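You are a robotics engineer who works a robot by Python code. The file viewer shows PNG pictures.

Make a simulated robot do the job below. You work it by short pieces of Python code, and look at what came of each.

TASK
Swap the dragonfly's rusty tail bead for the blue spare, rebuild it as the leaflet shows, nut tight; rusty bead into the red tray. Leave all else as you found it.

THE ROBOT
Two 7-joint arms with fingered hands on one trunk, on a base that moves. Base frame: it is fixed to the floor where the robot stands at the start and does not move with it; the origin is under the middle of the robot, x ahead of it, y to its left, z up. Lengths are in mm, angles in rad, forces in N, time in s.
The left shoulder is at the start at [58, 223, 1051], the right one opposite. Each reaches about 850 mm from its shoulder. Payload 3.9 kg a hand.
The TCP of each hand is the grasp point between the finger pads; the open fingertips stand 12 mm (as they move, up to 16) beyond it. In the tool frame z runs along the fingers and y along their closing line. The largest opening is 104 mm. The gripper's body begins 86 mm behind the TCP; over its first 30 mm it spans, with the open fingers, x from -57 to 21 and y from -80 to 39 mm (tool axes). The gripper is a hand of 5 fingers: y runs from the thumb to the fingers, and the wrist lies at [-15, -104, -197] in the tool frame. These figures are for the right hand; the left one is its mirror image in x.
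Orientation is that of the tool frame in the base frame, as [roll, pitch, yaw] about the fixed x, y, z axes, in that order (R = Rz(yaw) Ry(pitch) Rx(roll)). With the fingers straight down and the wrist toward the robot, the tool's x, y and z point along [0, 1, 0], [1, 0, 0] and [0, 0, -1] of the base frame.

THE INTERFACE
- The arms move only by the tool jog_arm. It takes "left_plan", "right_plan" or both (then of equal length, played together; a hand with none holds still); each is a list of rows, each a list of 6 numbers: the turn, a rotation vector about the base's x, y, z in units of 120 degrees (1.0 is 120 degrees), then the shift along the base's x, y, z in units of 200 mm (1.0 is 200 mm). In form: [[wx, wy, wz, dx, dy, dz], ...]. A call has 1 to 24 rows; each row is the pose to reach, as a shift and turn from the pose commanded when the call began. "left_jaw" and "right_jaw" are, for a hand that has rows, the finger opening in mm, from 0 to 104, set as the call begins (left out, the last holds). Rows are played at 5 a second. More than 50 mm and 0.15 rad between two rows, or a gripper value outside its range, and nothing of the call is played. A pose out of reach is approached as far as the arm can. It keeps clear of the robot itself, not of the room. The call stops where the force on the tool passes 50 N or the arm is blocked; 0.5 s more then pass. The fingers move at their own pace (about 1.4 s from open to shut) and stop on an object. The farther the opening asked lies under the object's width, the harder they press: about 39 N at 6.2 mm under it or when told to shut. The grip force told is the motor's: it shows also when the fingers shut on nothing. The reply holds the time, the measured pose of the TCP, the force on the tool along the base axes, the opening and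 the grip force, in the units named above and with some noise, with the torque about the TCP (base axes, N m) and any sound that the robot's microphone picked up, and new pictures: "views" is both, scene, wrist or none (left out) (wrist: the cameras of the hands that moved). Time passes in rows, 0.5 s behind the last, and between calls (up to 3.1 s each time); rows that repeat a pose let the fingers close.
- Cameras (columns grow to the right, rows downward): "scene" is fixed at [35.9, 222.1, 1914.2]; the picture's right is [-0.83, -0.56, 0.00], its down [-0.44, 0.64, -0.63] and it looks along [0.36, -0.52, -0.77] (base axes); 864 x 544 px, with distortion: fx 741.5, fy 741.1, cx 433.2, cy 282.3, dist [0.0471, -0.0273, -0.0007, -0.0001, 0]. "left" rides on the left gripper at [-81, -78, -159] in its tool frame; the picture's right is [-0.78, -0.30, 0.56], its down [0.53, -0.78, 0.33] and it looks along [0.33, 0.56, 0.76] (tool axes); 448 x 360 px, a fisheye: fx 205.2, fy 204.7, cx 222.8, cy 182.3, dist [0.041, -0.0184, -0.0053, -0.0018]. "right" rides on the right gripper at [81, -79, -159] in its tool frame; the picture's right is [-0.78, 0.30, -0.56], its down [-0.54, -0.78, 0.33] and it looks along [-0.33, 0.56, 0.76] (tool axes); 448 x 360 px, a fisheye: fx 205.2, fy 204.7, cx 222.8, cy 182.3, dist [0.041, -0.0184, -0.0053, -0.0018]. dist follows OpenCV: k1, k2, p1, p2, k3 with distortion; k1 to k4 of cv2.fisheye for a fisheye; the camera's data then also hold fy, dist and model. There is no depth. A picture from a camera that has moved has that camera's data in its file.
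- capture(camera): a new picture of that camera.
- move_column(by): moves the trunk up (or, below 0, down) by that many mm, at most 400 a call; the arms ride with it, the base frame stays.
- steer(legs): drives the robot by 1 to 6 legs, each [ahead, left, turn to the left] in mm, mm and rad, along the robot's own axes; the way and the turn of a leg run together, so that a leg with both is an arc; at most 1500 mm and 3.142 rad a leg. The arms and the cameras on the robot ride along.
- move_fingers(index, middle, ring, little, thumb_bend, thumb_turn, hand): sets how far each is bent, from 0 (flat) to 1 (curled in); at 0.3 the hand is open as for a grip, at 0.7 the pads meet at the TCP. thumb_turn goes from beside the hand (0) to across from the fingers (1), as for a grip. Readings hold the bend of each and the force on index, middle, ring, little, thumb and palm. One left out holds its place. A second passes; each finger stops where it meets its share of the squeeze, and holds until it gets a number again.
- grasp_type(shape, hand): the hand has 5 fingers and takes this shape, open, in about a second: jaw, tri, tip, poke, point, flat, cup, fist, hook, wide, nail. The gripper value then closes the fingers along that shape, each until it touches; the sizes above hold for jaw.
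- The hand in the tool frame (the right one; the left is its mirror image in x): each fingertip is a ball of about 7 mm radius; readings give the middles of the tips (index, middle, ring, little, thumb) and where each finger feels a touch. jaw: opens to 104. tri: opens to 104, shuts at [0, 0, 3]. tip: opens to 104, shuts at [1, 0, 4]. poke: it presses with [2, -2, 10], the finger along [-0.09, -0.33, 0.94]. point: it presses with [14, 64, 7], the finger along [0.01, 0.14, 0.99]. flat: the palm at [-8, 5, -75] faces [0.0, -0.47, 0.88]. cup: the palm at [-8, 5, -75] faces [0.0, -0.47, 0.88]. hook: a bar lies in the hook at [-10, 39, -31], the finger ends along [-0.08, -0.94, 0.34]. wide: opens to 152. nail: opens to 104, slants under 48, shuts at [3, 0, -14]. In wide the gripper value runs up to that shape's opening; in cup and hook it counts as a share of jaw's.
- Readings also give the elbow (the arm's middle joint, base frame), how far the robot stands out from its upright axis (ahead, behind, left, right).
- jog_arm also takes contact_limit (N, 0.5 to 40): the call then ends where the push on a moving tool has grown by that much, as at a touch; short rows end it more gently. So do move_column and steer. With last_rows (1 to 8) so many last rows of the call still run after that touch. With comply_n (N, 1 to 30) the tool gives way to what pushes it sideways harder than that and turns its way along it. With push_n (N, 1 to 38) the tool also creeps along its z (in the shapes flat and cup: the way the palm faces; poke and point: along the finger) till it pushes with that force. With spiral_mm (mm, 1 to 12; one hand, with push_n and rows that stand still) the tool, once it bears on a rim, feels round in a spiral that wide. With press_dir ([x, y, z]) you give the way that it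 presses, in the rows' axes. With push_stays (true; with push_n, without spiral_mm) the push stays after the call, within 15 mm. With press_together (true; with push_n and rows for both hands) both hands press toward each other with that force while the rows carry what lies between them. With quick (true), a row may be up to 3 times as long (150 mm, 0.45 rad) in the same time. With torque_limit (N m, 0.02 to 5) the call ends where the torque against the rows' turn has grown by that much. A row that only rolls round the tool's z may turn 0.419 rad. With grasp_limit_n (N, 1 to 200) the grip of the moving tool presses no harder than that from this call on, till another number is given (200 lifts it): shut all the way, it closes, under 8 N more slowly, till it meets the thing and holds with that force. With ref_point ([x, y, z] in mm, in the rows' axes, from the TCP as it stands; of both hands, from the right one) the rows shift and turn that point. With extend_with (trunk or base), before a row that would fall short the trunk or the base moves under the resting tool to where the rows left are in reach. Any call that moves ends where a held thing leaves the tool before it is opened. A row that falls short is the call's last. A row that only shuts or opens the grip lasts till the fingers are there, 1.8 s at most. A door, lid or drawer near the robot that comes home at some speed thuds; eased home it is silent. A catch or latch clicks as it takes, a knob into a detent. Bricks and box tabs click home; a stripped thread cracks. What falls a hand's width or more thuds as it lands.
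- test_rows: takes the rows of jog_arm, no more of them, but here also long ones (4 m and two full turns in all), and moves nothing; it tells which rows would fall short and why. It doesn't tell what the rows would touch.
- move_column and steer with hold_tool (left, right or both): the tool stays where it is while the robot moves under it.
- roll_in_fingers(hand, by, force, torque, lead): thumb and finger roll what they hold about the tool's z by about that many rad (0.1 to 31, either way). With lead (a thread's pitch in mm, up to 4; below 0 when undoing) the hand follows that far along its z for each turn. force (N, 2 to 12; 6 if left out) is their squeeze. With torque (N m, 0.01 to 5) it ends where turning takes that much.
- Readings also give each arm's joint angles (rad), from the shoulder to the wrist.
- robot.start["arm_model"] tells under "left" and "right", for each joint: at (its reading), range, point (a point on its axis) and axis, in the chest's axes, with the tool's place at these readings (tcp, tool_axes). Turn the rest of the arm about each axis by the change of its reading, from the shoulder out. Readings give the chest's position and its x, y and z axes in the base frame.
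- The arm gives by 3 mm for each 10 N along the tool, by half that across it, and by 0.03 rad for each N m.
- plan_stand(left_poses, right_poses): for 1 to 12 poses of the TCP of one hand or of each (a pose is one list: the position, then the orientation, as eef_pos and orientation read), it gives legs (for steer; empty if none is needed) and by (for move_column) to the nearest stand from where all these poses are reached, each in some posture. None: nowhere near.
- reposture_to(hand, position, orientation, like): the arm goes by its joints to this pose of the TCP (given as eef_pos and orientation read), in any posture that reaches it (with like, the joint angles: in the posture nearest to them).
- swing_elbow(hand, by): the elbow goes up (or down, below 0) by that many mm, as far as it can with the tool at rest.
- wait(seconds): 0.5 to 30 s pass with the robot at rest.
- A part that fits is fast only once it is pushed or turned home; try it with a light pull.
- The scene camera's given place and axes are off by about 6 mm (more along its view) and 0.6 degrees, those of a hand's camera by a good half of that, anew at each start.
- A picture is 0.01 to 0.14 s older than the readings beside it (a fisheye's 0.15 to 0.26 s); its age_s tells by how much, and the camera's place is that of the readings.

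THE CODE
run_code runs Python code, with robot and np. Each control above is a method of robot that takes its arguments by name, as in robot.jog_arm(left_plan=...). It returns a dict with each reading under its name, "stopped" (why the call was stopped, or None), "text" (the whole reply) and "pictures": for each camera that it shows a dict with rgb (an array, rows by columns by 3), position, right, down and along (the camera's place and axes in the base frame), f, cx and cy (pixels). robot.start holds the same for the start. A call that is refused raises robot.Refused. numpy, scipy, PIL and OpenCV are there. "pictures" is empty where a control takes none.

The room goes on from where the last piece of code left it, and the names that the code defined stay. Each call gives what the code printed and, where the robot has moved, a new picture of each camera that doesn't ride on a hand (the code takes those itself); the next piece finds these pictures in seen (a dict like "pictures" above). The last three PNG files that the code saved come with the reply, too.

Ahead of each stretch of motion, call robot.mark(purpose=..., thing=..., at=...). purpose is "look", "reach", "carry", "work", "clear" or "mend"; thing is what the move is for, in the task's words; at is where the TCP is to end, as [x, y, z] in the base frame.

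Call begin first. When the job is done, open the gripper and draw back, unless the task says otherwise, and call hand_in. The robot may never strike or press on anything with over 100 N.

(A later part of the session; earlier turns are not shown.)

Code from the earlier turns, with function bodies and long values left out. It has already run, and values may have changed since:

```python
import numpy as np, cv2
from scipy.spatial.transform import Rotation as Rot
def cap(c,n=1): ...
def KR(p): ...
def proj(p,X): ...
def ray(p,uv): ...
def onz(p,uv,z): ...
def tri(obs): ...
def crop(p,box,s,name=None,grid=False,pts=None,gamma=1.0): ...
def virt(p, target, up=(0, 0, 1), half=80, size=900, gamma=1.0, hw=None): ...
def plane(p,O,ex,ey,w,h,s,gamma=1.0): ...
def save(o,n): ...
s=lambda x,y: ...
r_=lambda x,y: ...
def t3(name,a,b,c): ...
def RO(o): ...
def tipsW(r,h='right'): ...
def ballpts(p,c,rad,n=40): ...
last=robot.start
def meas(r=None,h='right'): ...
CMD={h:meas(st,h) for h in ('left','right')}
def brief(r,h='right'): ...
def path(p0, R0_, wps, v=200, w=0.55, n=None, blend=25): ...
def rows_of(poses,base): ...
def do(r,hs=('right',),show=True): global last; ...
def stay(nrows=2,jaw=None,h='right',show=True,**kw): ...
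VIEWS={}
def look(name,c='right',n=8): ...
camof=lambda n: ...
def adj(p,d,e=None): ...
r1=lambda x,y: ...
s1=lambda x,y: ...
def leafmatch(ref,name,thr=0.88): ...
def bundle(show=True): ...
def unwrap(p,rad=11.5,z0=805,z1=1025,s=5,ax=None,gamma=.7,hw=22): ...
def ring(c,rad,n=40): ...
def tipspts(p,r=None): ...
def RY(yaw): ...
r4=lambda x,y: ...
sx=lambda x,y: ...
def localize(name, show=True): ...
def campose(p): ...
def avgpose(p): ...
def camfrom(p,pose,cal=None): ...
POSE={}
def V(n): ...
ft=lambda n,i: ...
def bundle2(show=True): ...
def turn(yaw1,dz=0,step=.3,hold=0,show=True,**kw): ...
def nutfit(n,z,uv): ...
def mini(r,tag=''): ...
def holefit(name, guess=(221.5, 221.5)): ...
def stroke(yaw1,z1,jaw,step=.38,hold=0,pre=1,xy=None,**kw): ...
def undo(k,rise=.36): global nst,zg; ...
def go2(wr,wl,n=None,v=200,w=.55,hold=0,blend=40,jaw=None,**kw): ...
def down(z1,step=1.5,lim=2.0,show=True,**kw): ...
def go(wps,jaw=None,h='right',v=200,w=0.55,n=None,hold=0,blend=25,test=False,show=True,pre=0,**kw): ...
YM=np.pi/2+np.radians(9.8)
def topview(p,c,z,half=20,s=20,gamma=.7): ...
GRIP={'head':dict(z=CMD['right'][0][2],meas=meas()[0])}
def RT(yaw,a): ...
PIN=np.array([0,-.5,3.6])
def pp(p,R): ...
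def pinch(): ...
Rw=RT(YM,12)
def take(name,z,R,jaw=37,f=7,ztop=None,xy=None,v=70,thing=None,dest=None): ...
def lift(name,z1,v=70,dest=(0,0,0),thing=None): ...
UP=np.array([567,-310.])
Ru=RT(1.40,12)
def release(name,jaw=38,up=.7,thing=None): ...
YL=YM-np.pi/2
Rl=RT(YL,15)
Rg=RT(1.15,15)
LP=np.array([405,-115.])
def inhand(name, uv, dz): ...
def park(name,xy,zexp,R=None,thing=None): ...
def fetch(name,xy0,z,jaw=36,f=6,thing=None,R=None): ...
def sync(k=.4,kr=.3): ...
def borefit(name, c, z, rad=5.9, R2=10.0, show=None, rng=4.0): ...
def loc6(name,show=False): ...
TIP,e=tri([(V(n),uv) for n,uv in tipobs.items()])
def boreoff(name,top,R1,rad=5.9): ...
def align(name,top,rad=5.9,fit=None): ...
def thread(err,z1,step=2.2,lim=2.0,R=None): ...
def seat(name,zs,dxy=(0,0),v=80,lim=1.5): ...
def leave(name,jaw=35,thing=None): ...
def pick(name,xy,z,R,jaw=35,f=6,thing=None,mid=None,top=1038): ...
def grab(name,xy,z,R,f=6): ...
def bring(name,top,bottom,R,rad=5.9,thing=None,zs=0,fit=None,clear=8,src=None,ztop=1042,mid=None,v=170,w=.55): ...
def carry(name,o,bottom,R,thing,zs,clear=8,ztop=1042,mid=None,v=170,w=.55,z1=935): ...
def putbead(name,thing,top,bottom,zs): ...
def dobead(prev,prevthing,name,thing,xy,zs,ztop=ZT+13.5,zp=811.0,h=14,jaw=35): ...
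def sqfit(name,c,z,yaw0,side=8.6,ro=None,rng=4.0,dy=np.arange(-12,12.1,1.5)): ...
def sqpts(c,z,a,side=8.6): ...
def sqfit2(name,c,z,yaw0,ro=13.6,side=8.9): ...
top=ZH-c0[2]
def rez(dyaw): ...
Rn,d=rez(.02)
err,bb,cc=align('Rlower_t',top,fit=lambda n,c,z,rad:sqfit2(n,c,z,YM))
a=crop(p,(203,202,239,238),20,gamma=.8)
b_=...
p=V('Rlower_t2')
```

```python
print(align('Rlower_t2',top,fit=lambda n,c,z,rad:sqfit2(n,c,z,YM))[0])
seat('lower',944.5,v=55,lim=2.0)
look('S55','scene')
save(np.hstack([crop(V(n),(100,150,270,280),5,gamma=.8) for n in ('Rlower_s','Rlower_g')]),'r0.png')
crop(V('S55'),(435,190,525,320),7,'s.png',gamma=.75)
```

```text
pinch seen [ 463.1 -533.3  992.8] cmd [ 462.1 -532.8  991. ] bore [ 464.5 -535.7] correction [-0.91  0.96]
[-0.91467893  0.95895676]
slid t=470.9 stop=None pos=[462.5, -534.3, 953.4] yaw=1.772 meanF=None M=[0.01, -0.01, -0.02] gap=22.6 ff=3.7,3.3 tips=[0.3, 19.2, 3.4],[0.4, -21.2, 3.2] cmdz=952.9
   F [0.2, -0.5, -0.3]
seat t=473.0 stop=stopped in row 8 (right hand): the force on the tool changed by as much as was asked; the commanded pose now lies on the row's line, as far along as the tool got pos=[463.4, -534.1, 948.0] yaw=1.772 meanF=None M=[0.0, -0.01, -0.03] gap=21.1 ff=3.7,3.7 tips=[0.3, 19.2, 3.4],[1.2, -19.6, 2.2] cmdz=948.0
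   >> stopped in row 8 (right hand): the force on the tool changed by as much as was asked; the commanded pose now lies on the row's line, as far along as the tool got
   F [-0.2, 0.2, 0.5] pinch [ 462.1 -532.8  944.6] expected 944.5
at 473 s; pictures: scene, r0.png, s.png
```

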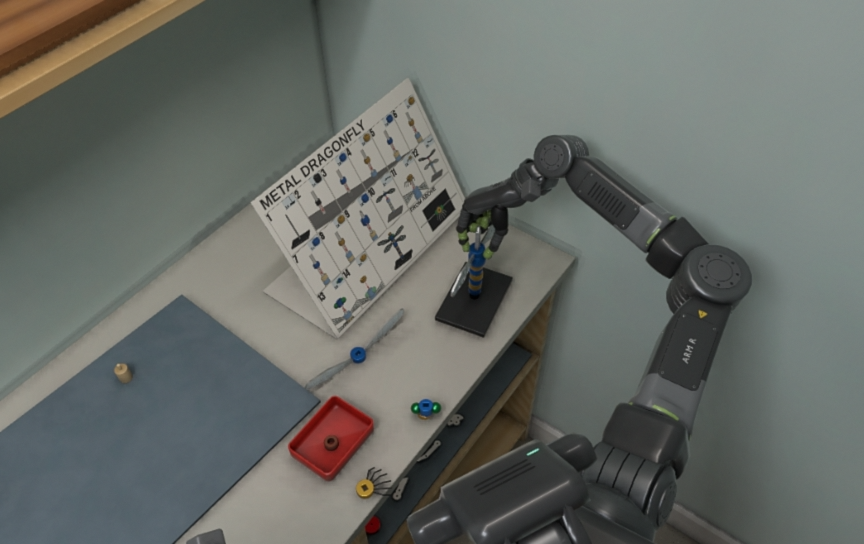

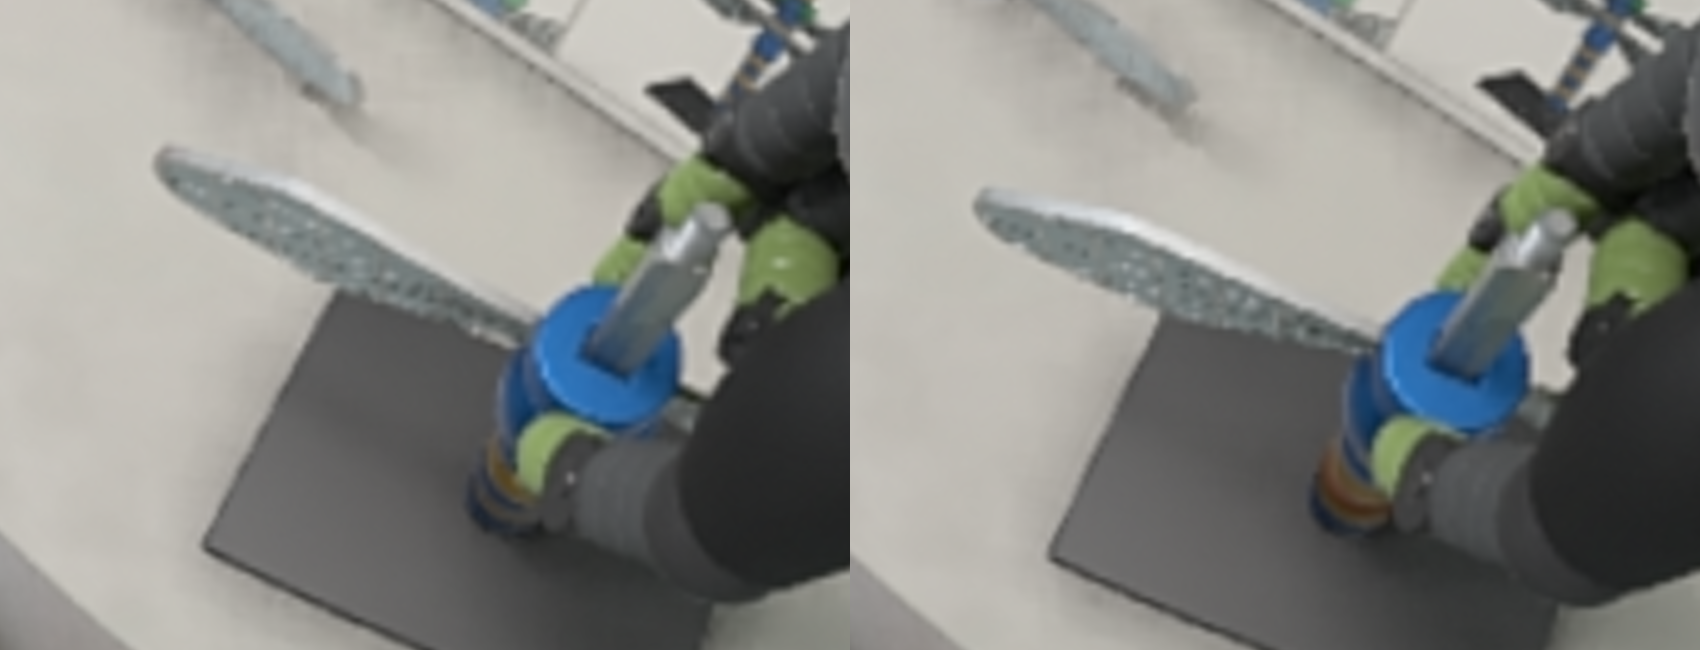

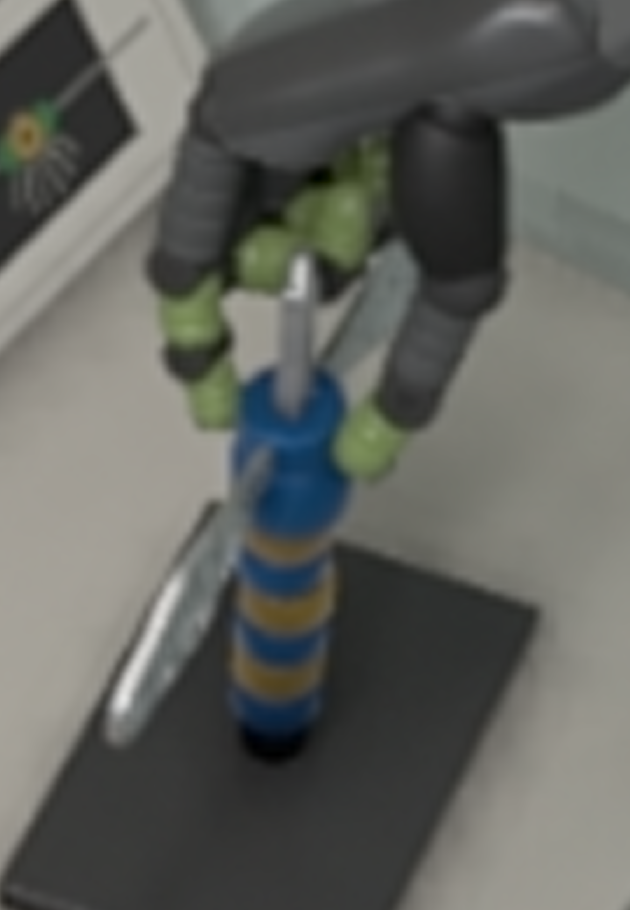

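```python
def head_(p,uv,z): X=onz(p,uv,z);return np.degrees(np.arctan2(*(X[:2]-TIP[:2])[::-1]))-90,np.linalg.norm(X[:2]-TIP[:2])
loc6('Rlower_s');loc6('Rlower_g')
print('now',head_(V('Rlower_s'),(100+166/5,150+161/5),930.5),head_(V('S55'),(435+117/7,190+733/7),930.5))
print('before',head_(V('Rlower_g'),(100+(986-850)/5,150+203/5),930.5),head_(V('S7'),sx(180,630),930.5))
p=V('Rlower_s');a,b=onz(p,(100+205/5,150+546/5),809.5),onz(p,(100+590/5,150+(546+150)/5),809.5)
print(onz(p,(100+205/5,150+546/5),809.5),onz(V('Rlower_g'),(100+(1051-850)/5,150+554/5),809.5))
```

```text
now (np.float64(6.270410595608837), np.float64(98.95574915331616)) (np.float64(7.4794546469398), np.float64(100.49173224716142))
before (np.float64(10.483113287930834), np.float64(98.32784601782757)) (np.float64(10.539975451194564), np.float64(98.73952718304584))
[ 403.33565594 -470.3418046   809.5       ] [ 403.81195255 -470.04616286  809.5       ]
at 473 s; pictures: none, as the robot has not moved
```

```python
c=pinch();Rn=Rot.from_rotvec([0,0,.055]).as_matrix()@CMD['right'][1]
go([pp(c+[0,0,.3],Rn)],n=3,show=False);mini(last)
leave('lower',jaw=38,thing='lower wings')
pick('legs',LP,813,Rg,jaw=36,thing='legs',mid=[pp((440,-340,1030),RT(1.5,18))])
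look('S56','scene')
ZL=801.3+12.2
p=V('Rlegs_o');c=sqfit2('Rlegs_o',LP,ZL,1.15);print(c,sqfit('Rlegs_o',LP,ZL,1.15,side=8.9))
crop(p,(170,170,270,270),9,'r0.png',gamma=.8,pts=np.vstack([proj(p,sqpts(c,ZL,1.15,8.9)),proj(p,ring(np.r_[c,ZL],13.2,24))]))
save(np.hstack([crop(V('S56'),(435,210,525,330),6,gamma=.75),crop(V('S31'),(435,210,525,330),6,gamma=.75)]),'s.png')
```

```text
t=474.1 stop=None pos=[463.0, -533.9, 947.8] yaw=1.828 meanF=None M=[0.01, -0.03, 0.01] gap=21.0 ff=3.6,3.7 tips=[0.3, 19.2, 3.4],[0.2, -19.8, 2.9] cmdz=948.3
over t=481.0 stop=None pos=[404.7, -114.5, 830.4] yaw=1.15 meanF=[0.01, -0.22, 0.24] M=[0.01, 0.0, -0.01] gap=34.3 ff=0.0,0.0 tips=[0.4, 26.5, 4.9],[0.1, -26.3, 3.3] cmdz=830.5
[ 405.4 -115.6] (array([ 405.4, -115.6]), np.float64(1.123820061220085))
at 481 s; pictures: scene, r0.png, s.png
```

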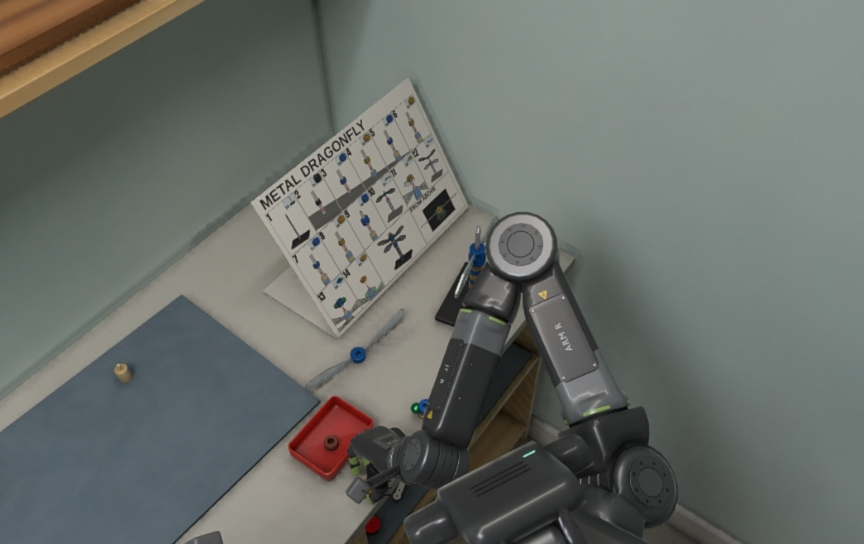

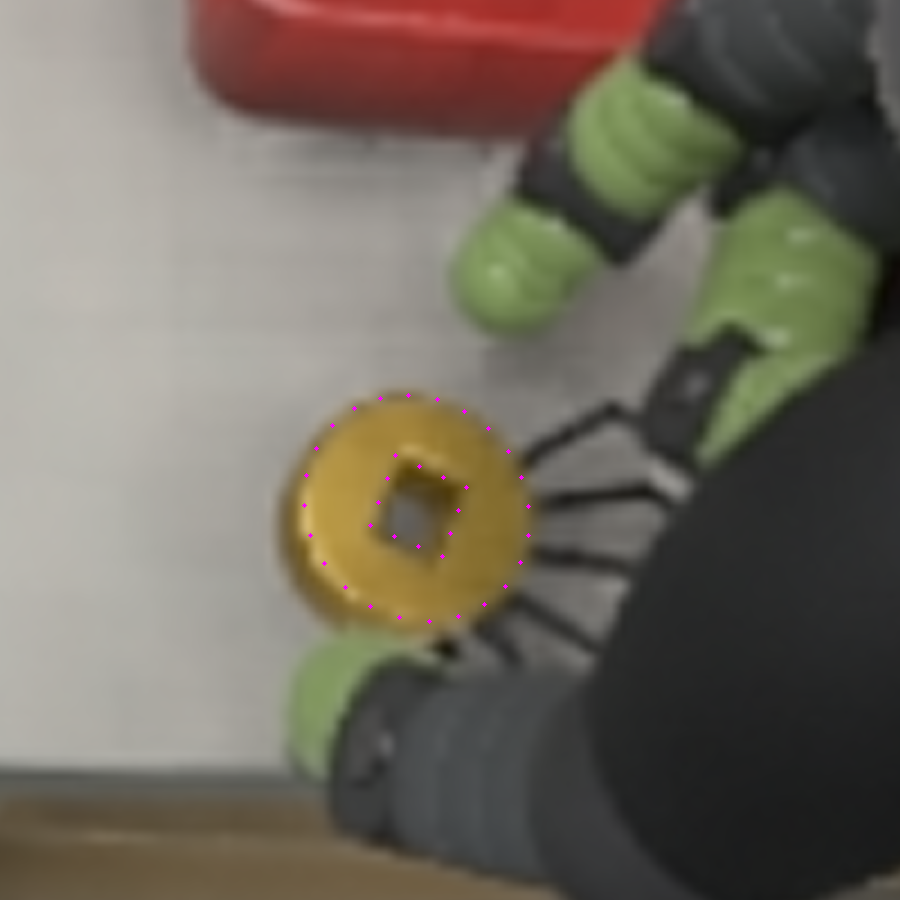

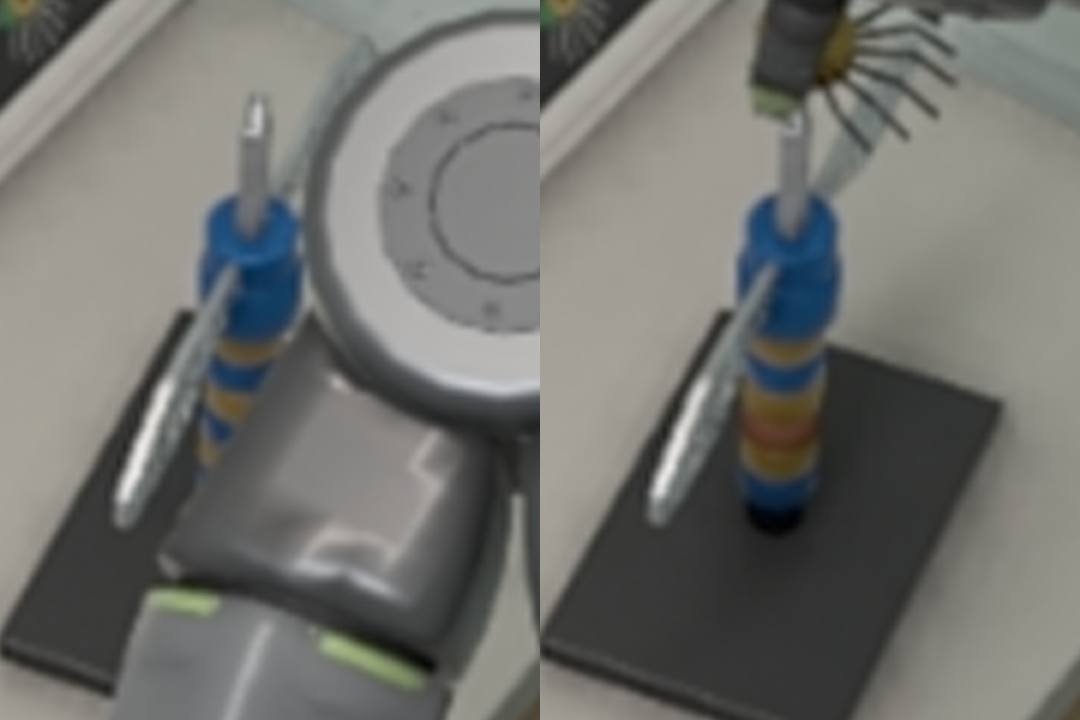

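```python
r=grab('legs',c,810.0,Rg,f=7)
pos,R=avgpose(VIEWS['Rlegs_p']);c0=pos+R@PIN;top=ZL-c0[2]
cs=sqfit2('Rlegs_p',c0[:2],ZL,1.15);print('top',top,'in hand',cs-c0[:2])
o=(Rl@R.T@np.r_[cs-c0[:2],top])[:2]
r=carry('legs',o,12.2-top,Rl,'legs',958.5,clear=7,ztop=1040,mid=[pp((440,-330,1025),RT(.7,15))],v=180,w=.55,z1=920)
err,bb,cc=align('Rlegs_h',top,fit=lambda n,c,z,rad:sqfit2(n,c,z,YL))
p=V('Rlegs_h');look('S57','scene')
pl=V('Rlegs_l')
a=crop(p,(185,185,265,265),9,gamma=.8,pts=np.vstack([proj(p,sqpts(bb,cc[2]+top,YL,8.9)),proj(p,ring(np.r_[bb,cc[2]+top],13.2,24)),proj(p,ring(np.r_[TIP[:2],950],13.6,24))]))
save(np.hstack([a,crop(pl,(185,185,265,265),9,gamma=.8,pts=proj(pl,ring(np.r_[TIP[:2],950],13.6,24)))]),'r0.png')
p=V('S57');crop(p,(455,190,515,260),10,'s.png',gamma=.75,pts=np.vstack([proj(p,[np.r_[TIP[:2],z] for z in np.r_[np.arange(960,1005,5),cc[2]+top]])]))
```

```text
low t=482.2 stop=None pos=[405.4, -116.7, 812.8] yaw=1.15 meanF=None M=[0.02, 0.0, 0.01] gap=34.5 ff=0.0,0.4 tips=[0.4, 26.5, 4.9],[0.1, -26.3, 3.3] cmdz=813.5
grip t=484.0 stop=None pos=[405.4, -116.7, 812.8] yaw=1.15 meanF=[-0.02, -0.16, 0.27] M=[0.02, -0.01, 0.02] gap=22.8 ff=6.2,6.3 tips=[0.1, 16.5, 4.3],[1.0, -21.0, 3.3] cmdz=813.5
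[[-0.8, 12.7, 4.4], None, None, None, [2.0, -15.0, 3.9]]
top 4.179421048226914 in hand [-1.6  1.2]
hover t=488.7 stop=None pos=[464.5, -538.4, 1021.3] yaw=0.167 meanF=[-0.04, -0.3, -0.14] M=[-0.02, 0.02, 0.0] gap=23.5 ff=6.6,6.6 tips=[0.0, 18.4, 4.2],[0.7, -19.6, 2.9] cmdz=1022.4
pinch seen [ 464.1 -538.3 1018.3] cmd [ 463.5 -536.  1019. ] bore [ 463.7 -536.9] correction [-0.08  2.19]
at 489 s; pictures: scene, r0.png, s.png
```

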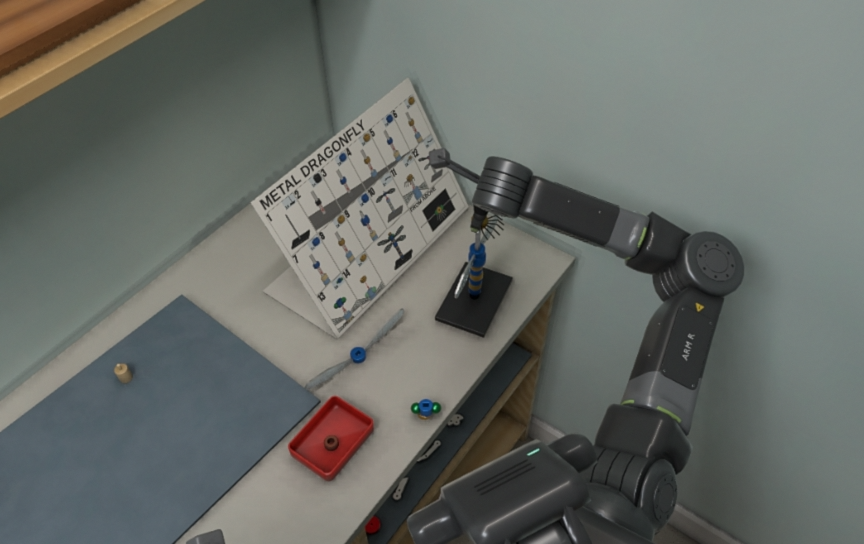

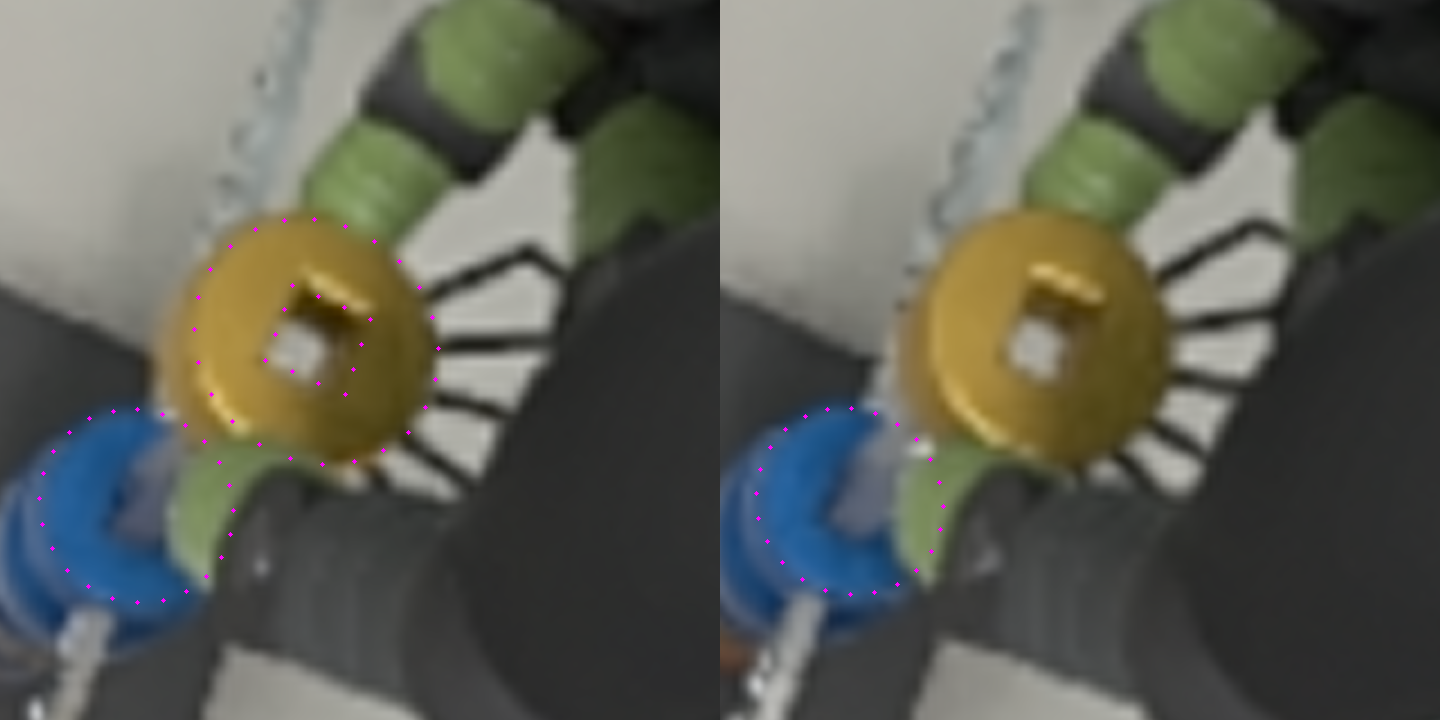

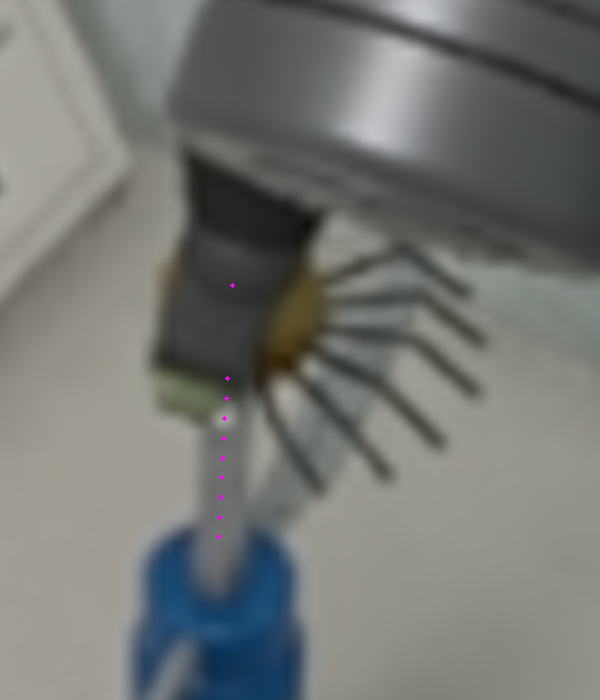

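```python
def polar(p,c,z,r0=15,r1=27):
    t=np.radians(np.arange(100,280,.25));rr=np.arange(r0,r1,.5)
    X=np.stack([c[0]+rr[:,None]*np.cos(t),c[1]+rr[:,None]*np.sin(t),np.full((len(rr),len(t)),z)],-1)
    uv=proj(p,X.reshape(-1,3)).reshape(X.shape[:2]+(2,)).astype(np.float32)
    g=cv2.remap(p['f32'].mean(2),uv[...,0],uv[...,1],cv2.INTER_CUBIC).mean(0)
    from scipy.signal import find_peaks
    k,_=find_peaks(-g,prominence=8);return np.degrees(t[k]).round(1)
print('on rod (scene)',polar(V('S27'),TIP[:2],956.5))
print('now (scene)',polar(V('S57'),bb,cc[2]+top-5.7))
print('now (hand)',polar(V('Rlegs_h'),bb,cc[2]+top-5.7,15,23))
loc6('Rlegs_g');print('on rod (hand)',polar(V('Rlegs_g'),TIP[:2],956.5,15,21),polar(V('R30'),TIP[:2],956.5,15,25))
pos,R=POSE['Rlegs_l'];c0=pos+R@PIN
print('lifted (hand)',polar(V('Rlegs_l'),np.array([463,-535.9]),c0[2]-2,15,23))
```

```text
on rod (scene) [140.8 183.8 206.  225.2 245.5]
now (scene) [122.8 133.8 153.2 172.2 193.  214.  234.5]
now (hand) [152.  173.8 196.8 217.2 237.5 262.2]
on rod (hand) [120.2 140.8 161.2 181.2 203.2 221.8 236. ] [123.8 156.  181.2 203.2 222.5 241.2 257.8]
lifted (hand) [160.  180.  202.3 221.8 240.8 264. ]
at 489 s; pictures: none, as the robot has not moved
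```

```python
Rn,d=rez(.085)
r=thread(np.array([.5,1.9])+d,991.5,step=1.5,lim=2.0,R=Rn)
look('Rlegs_t');p=V('Rlegs_t')
crop(p,(185,185,265,265),9,'r0.png',gamma=.8)
```

```text
thread t=493.0 stop=None pos=[463.7, -534.7, 995.5] yaw=0.25 meanF=None M=[0.03, -0.01, 0.04] gap=22.7 ff=5.9,6.4 tips=[-0.3, 16.5, 3.8],[0.7, -19.6, 2.9] cmdz=995.0
   F [-0.7, 0.1, 1.0] pinch [ 464.  -534.1  991.5]
at 493 s; pictures: scene, r0.png
```

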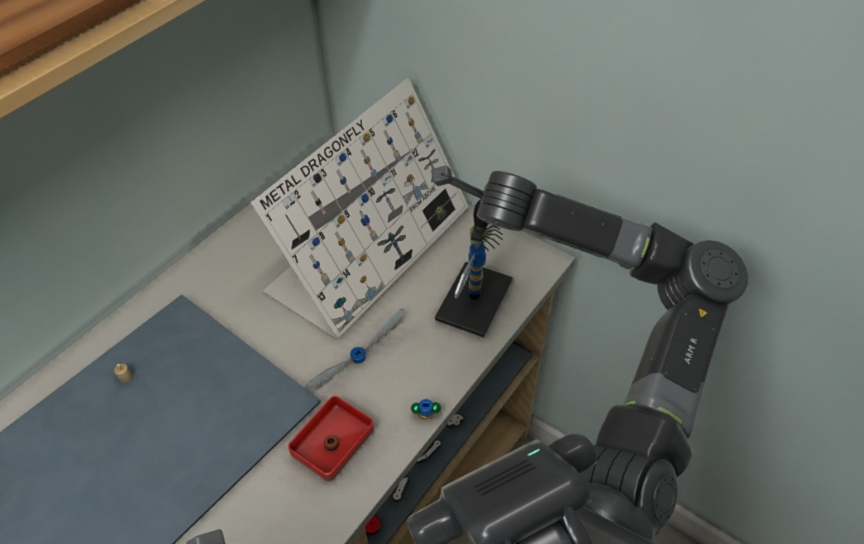

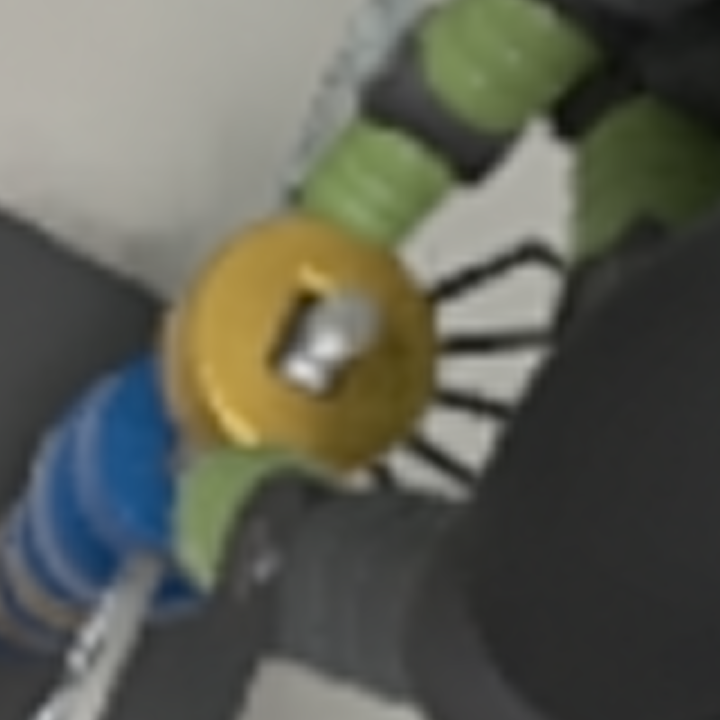

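```python
r=seat('legs',958.2,dxy=(-.3,0),v=55,lim=1.8)
assert pinch()[2]<961
leave('legs',jaw=34)
pick('upper',UP,813,Ru,jaw=38,thing='upper wings',mid=[pp((530,-390,1035),RT(.9,13))])
look('S58','scene')
ZU=801.3+13.5
p=V('Rupper_o');c=sqfit2('Rupper_o',UP,ZU,1.40);print(c,sqfit('Rupper_o',UP,ZU,1.40,side=8.9))
crop(p,(90,120,270,270),6,'r0.png',gamma=.8,pts=np.vstack([proj(p,sqpts(c,ZU,1.40,8.9)),proj(p,ring(np.r_[c,ZU],13.6,24))]))
```

```text
slid t=494.3 stop=None pos=[461.7, -535.7, 966.8] yaw=0.25 meanF=None M=[0.01, -0.02, 0.0] gap=22.7 ff=6.0,6.4 tips=[-0.3, 16.5, 3.8],[0.7, -19.6, 2.9] cmdz=966.7
   F [-0.2, -0.1, 0.2]
seat t=496.0 stop=stopped in row 6 (right hand): the force on the tool changed by as much as was asked; the commanded pose now lies on the row's line, as far along as the tool got pos=[462.5, -535.5, 963.0] yaw=0.25 meanF=None M=[0.0, -0.03, -0.04] gap=22.7 ff=6.4,6.6 tips=[-0.3, 16.5, 3.8],[0.7, -19.6, 2.9] cmdz=963.0
   >> stopped in row 6 (right hand): the force on the tool changed by as much as was asked; the commanded pose now lies on the row's line, as far along as the tool got
   F [0.2, 0.3, 1.1] pinch [ 463.7 -534.1  959.5] expected 958.2
over t=501.7 stop=None pos=[565.7, -310.7, 830.9] yaw=1.402 meanF=[0.09, -0.05, -0.38] M=[0.01, 0.0, 0.02] gap=37.8 ff=0.0,0.1 tips=[0.5, 26.1, 4.5],[-0.4, -25.9, 3.4] cmdz=830.5
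[ 567. -308.] (array([ 567. , -308.2]), np.float64(1.2429203673205103))
at 502 s; pictures: scene, r0.png
```

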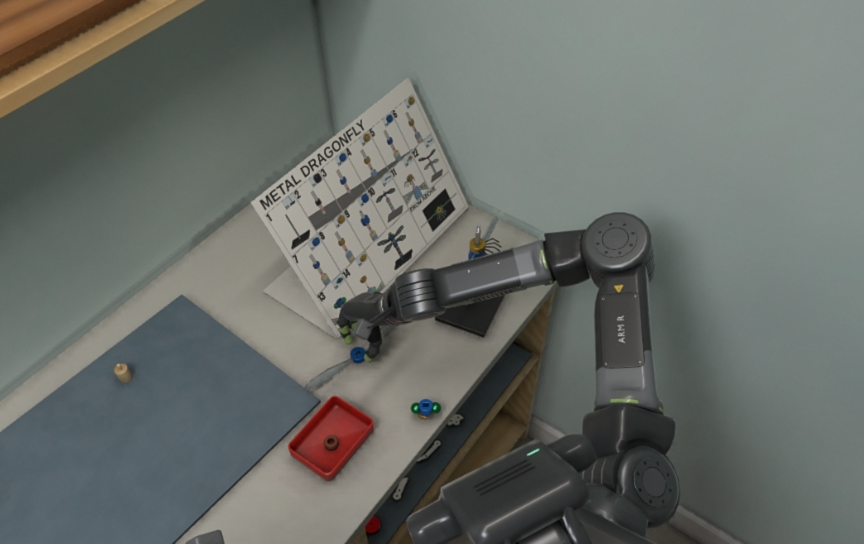

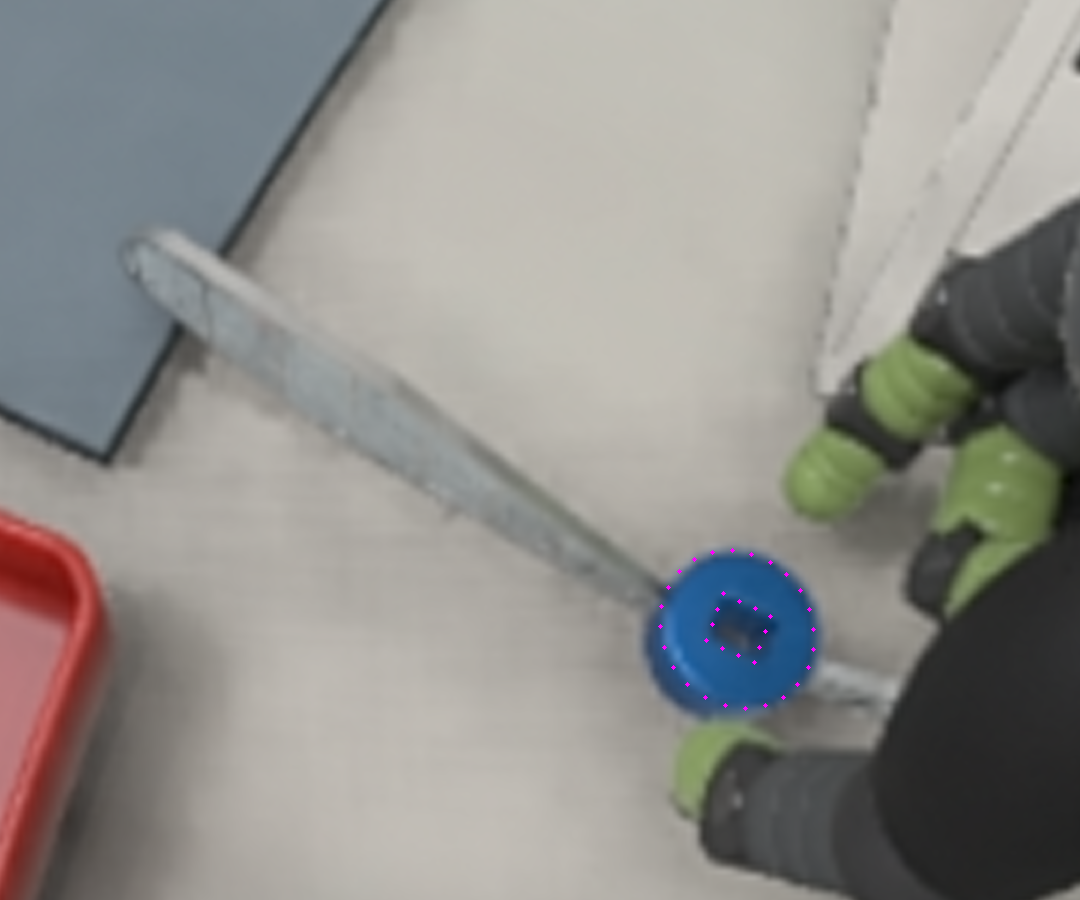

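```python
c=c+[-.2,-.4]
X=onz(p,(90+140/6,120+250/6),834.2);hd=np.arctan2(*(X[:2]-c)[::-1]);print(hd,np.linalg.norm(X[:2]-c))
loc6('Rupper_g');X=onz(V('Rupper_g'),(60+200/4,100+203/4),995.2);hd0=np.arctan2(*(X[:2]-TIP[:2])[::-1]);print('on rod',hd0,np.linalg.norm(X[:2]-TIP[:2]))
assert abs(hd-1.38)<.12
Ru2=RT(hd,12)
r=grab('upper',c,810.3,Ru2,f=7)
pos,R=avgpose(VIEWS['Rupper_p']);c0=pos+R@PIN;top=ZU-c0[2]
cs=sqfit2('Rupper_p',c0[:2],ZU,hd);print('top',top,'in hand',cs-c0[:2])
o=(Rw@R.T@np.r_[cs-c0[:2],top])[:2]
r=carry('upper',o,13.5-top,Rw,'upper wings',971,clear=7,ztop=1040,mid=[pp((535,-395,1038),RT(1.55,12))],v=160,w=.4,z1=930)
err,bb,cc=align('Rupper_h',top,fit=lambda n,c,z,rad:sqfit2(n,c,z,YM))
p=V('Rupper_h');look('S59','scene')
tipp=lambda c,z,a:np.r_[c+113.5*np.array([np.cos(a),np.sin(a)]),z+19.4]
crop(p,(90,120,270,270),7,'r0.png',gamma=.8,pts=np.vstack([proj(p,sqpts(bb,cc[2]+top,YM,8.9)),proj(p,ring(np.r_[bb,cc[2]+top],13.6,24)),proj(p,[tipp(bb,cc[2]+top,YM)])]))
p=V('S59');crop(p,(440,180,515,290),9,'s.png',gamma=.75,pts=np.vstack([proj(p,[np.r_[TIP[:2],z] for z in np.r_[np.arange(970,1005,5),cc[2]+top]]),proj(p,[tipp(bb,cc[2]+top,YM)])]))
```

```text
1.3792520140572913 110.97619463106403
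on rod 1.7345894425499095 113.45114584630731
low t=503.6 stop=None pos=[568.7, -309.5, 813.1] yaw=1.382 meanF=None M=[0.01, 0.0, 0.0] gap=37.8 ff=0.1,0.0 tips=[0.5, 26.1, 4.5],[-0.4, -25.9, 3.4] cmdz=813.8
grip t=505.4 stop=None pos=[568.7, -309.6, 812.8] yaw=1.382 meanF=[-0.05, -0.03, 0.01] M=[-0.02, 0.01, -0.02] gap=25.1 ff=7.0,6.9 tips=[-0.2, 18.7, 4.3],[-0.5, -19.4, 2.8] cmdz=813.8
[[0.0, 15.6, 3.0], None, None, None, [-0.4, -12.9, 2.7]]
top 5.834761471188244 in hand [-0.6  0. ]
hover t=509.7 stop=None pos=[465.7, -535.2, 1021.5] yaw=1.743 meanF=[0.06, -0.02, -0.06] M=[-0.02, -0.02, -0.01] gap=24.0 ff=6.5,6.5 tips=[-0.2, 18.7, 4.3],[-0.5, -19.4, 2.8] cmdz=1022.1
pinch seen [ 466.  -534.9 1017.7] cmd [ 464.2 -533.8 1018.6] bore [ 465.4 -534.7] correction [-1.77 -0.01]
at 510 s; pictures: scene, r0.png, s.png
```

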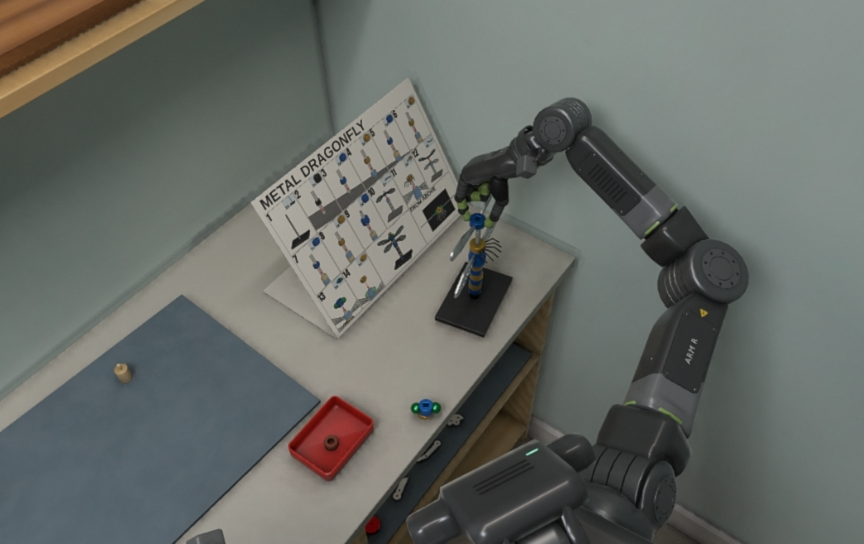

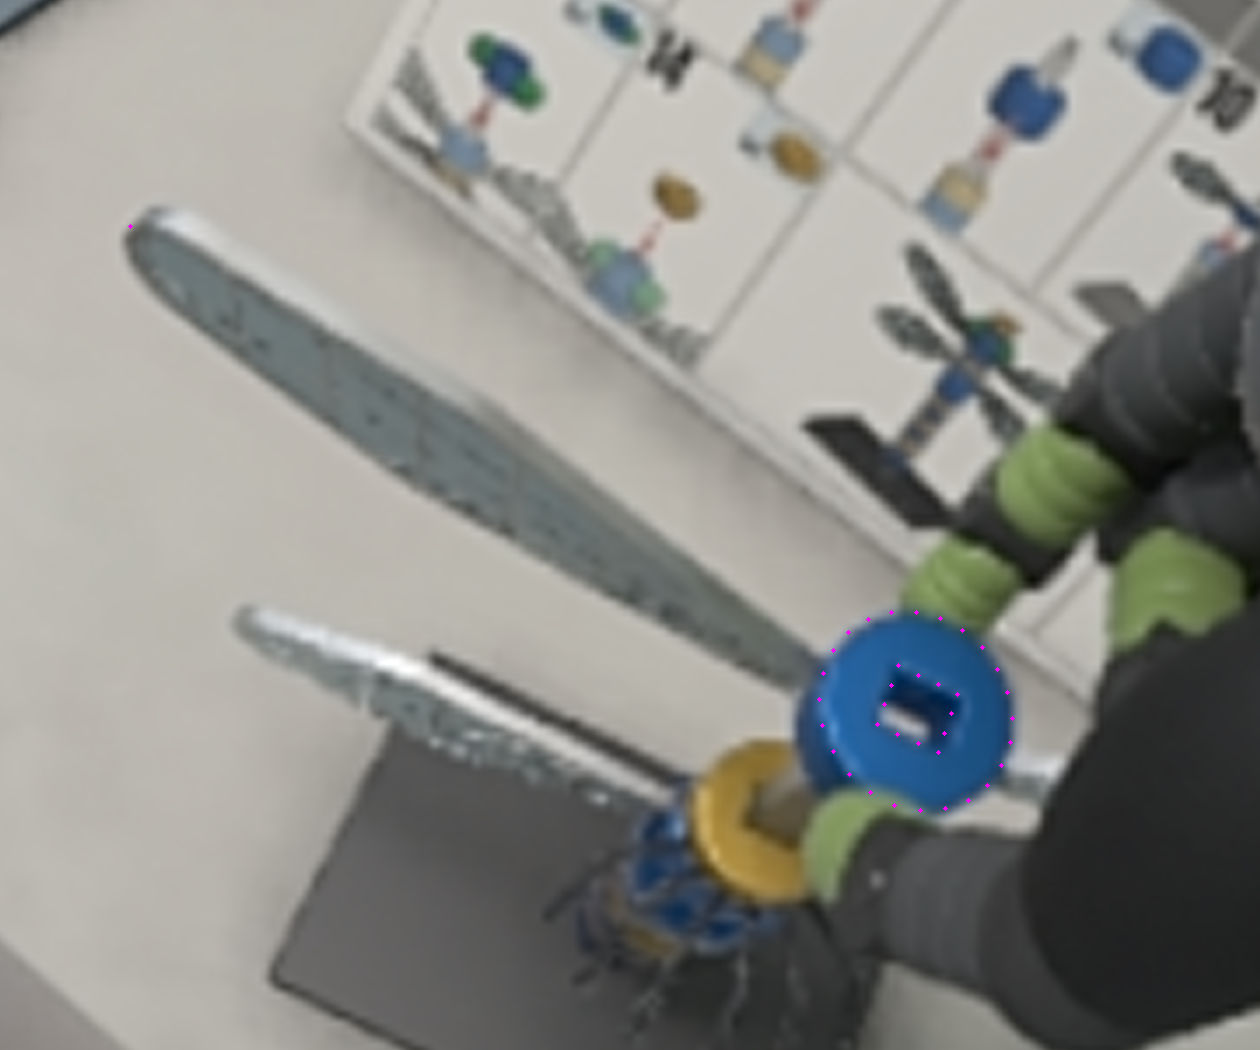

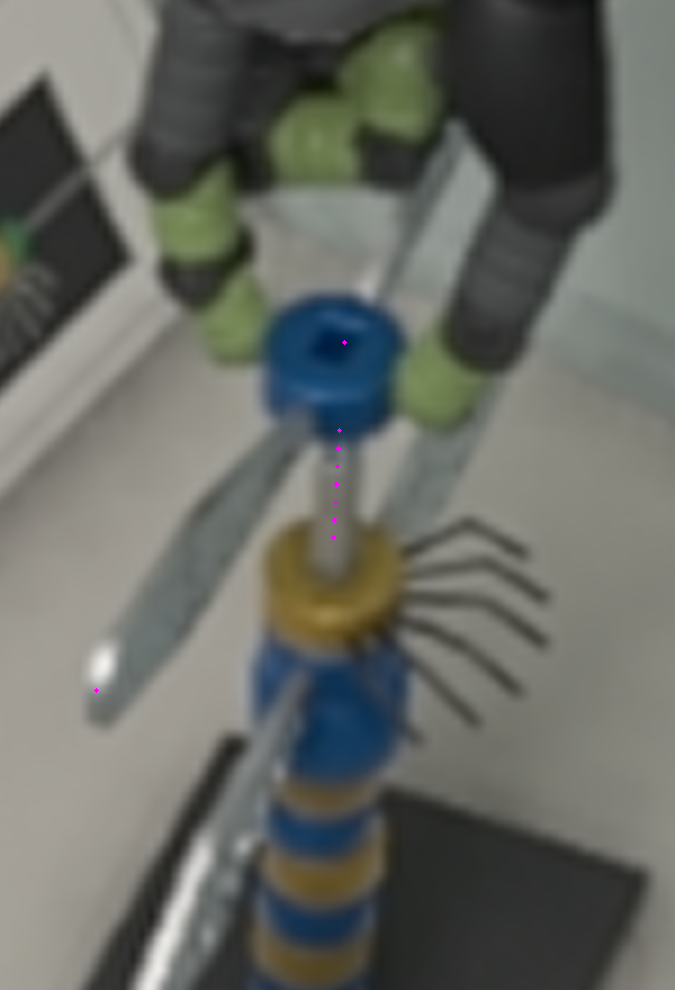

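```python
print(CMD['right'], pinch())
print(GRIP.keys())
```

```text
(array([ 464.80711355, -534.43911348, 1022.116617  ]), array([[-1.66490013e-01,  9.85407898e-01, -3.53885448e-02],
       [ 9.63874372e-01,  1.70209499e-01,  2.04877822e-01],
       [ 2.07911691e-01,  7.75146110e-17, -9.78147601e-01]])) [ 464.18701084 -533.78665807 1018.59528564]
dict_keys(['head', 'upper', 'legs', 'lower', 'thorax', 'gold3', 'blue2', 'gold2', 'rusty', 'spare'])
at 510 s; pictures: none, as the robot has not moved
```

```python
robot.mark(purpose='carry',thing='upper wings',at=[463,-535,974])
r=thread(np.array([-1.5,-0.2]),991,step=1.5,lim=2.0)
print(r['stopped'])
look('Rupper_t');look('Supper_t','scene')
p=V('Supper_t');uv=proj(p,np.array([463.4,-534.4,980]));print(uv)
uv=np.ravel(uv)
crop(p,(int(uv[0]-110),int(uv[1]-80),int(uv[0]+110),int(uv[1]+110)),4,'a.png')
save(V('Rupper_t'),'b.png') if False else crop(V('Rupper_t'),(80,60,380,340),3,'b.png')
```

```text
thread t=513.0 stop=stopped in row 14 (right hand): the force on the tool changed by as much as was asked; the commanded pose now lies on the row's line, as far along as the tool got pos=[463.6, -535.4, 1006.0] yaw=1.743 meanF=None M=[-0.01, -0.04, 0.0] gap=24.1 ff=6.3,6.8 tips=[-0.2, 18.7, 4.3],[-0.5, -19.4, 2.8] cmdz=1006.0
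   >> stopped in row 14 (right hand): the force on the tool changed by as much as was asked; the commanded pose now lies on the row's line, as far along as the tool got
   F [-0.7, 0.9, -0.7] pinch [ 462.7 -534.  1002.5]
stopped in row 14 (right hand): the force on the tool changed by as much as was asked; the commanded pose now lies on the row's line, as far along as the tool got
[[477.24964502 235.98931164]]
at 513 s; pictures: scene, a.png, b.png
```

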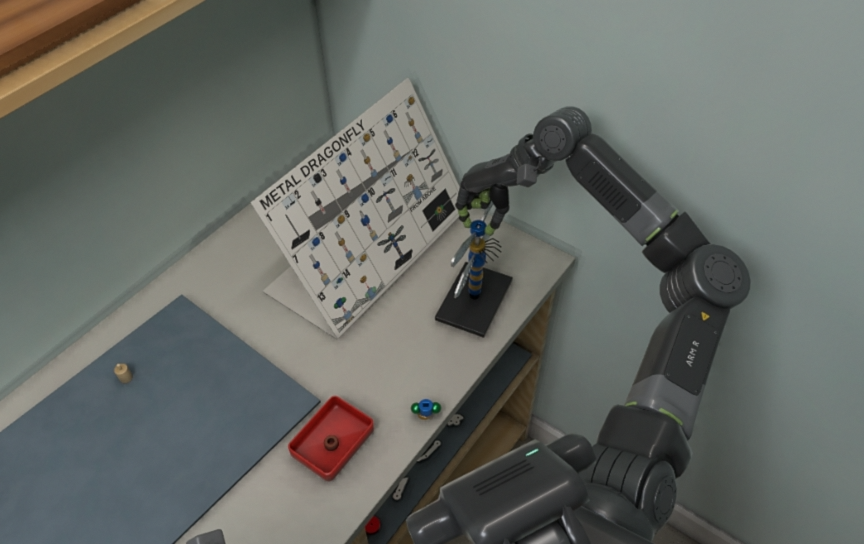

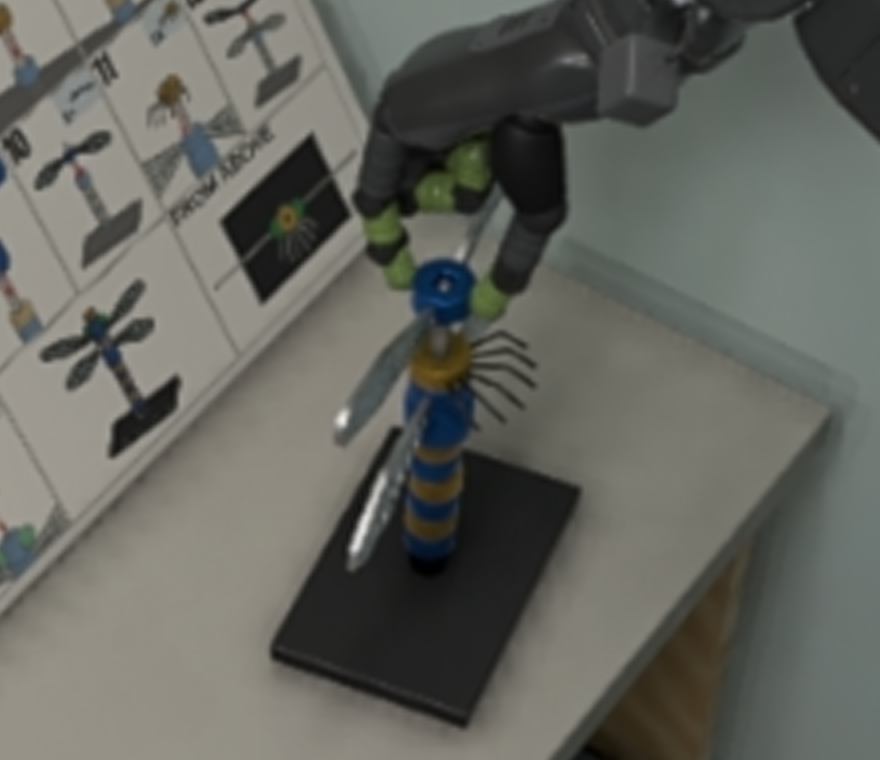

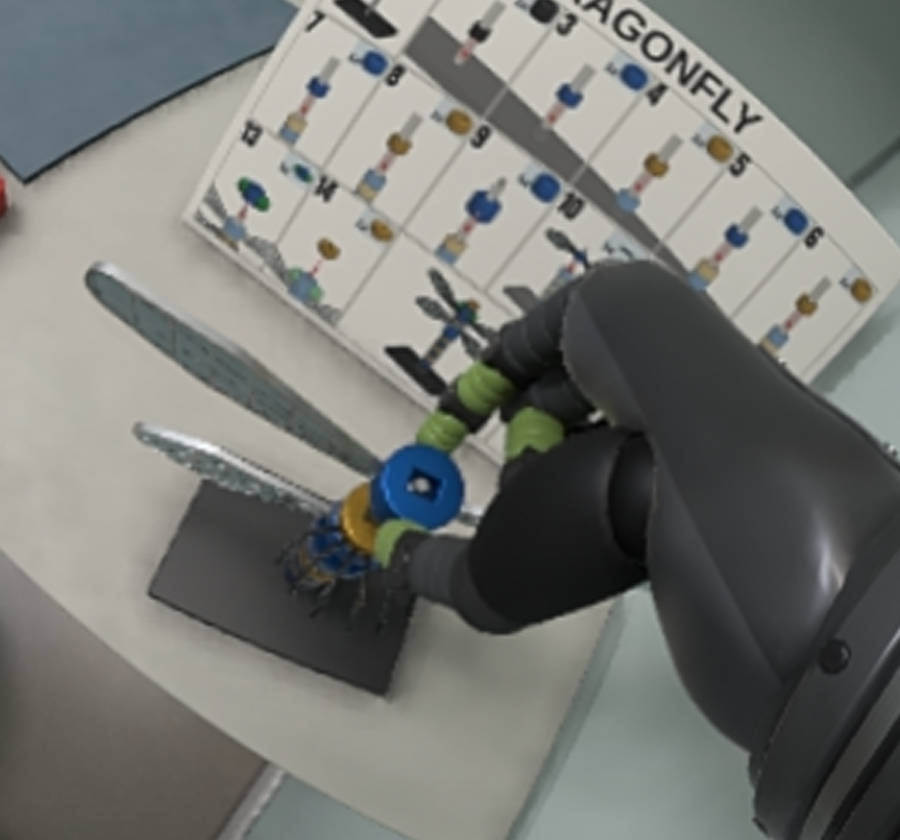

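```python
look('Rupper_t2',n=4)
err,bb,cc=align('Rupper_t2',5.83,fit=lambda n,c,z,rad:sqfit2(n,c,z,YM))
p=V('Rupper_t2')
pts=proj(p,np.array([TIP]))
crop(p,(195,195,247,247),16,'a.png')
print(pts)
print(last['right_ft_force'])
```

```text
pinch seen [ 463.4 -534.9 1001.9] cmd [ 462.7 -534.  1002.5] bore [ 462.4 -534.9] correction [1.2  0.15]
[[220.12855479 221.70657214]]
[-0.7, 0.9, -0.7]
at 513 s; pictures: a.png
```

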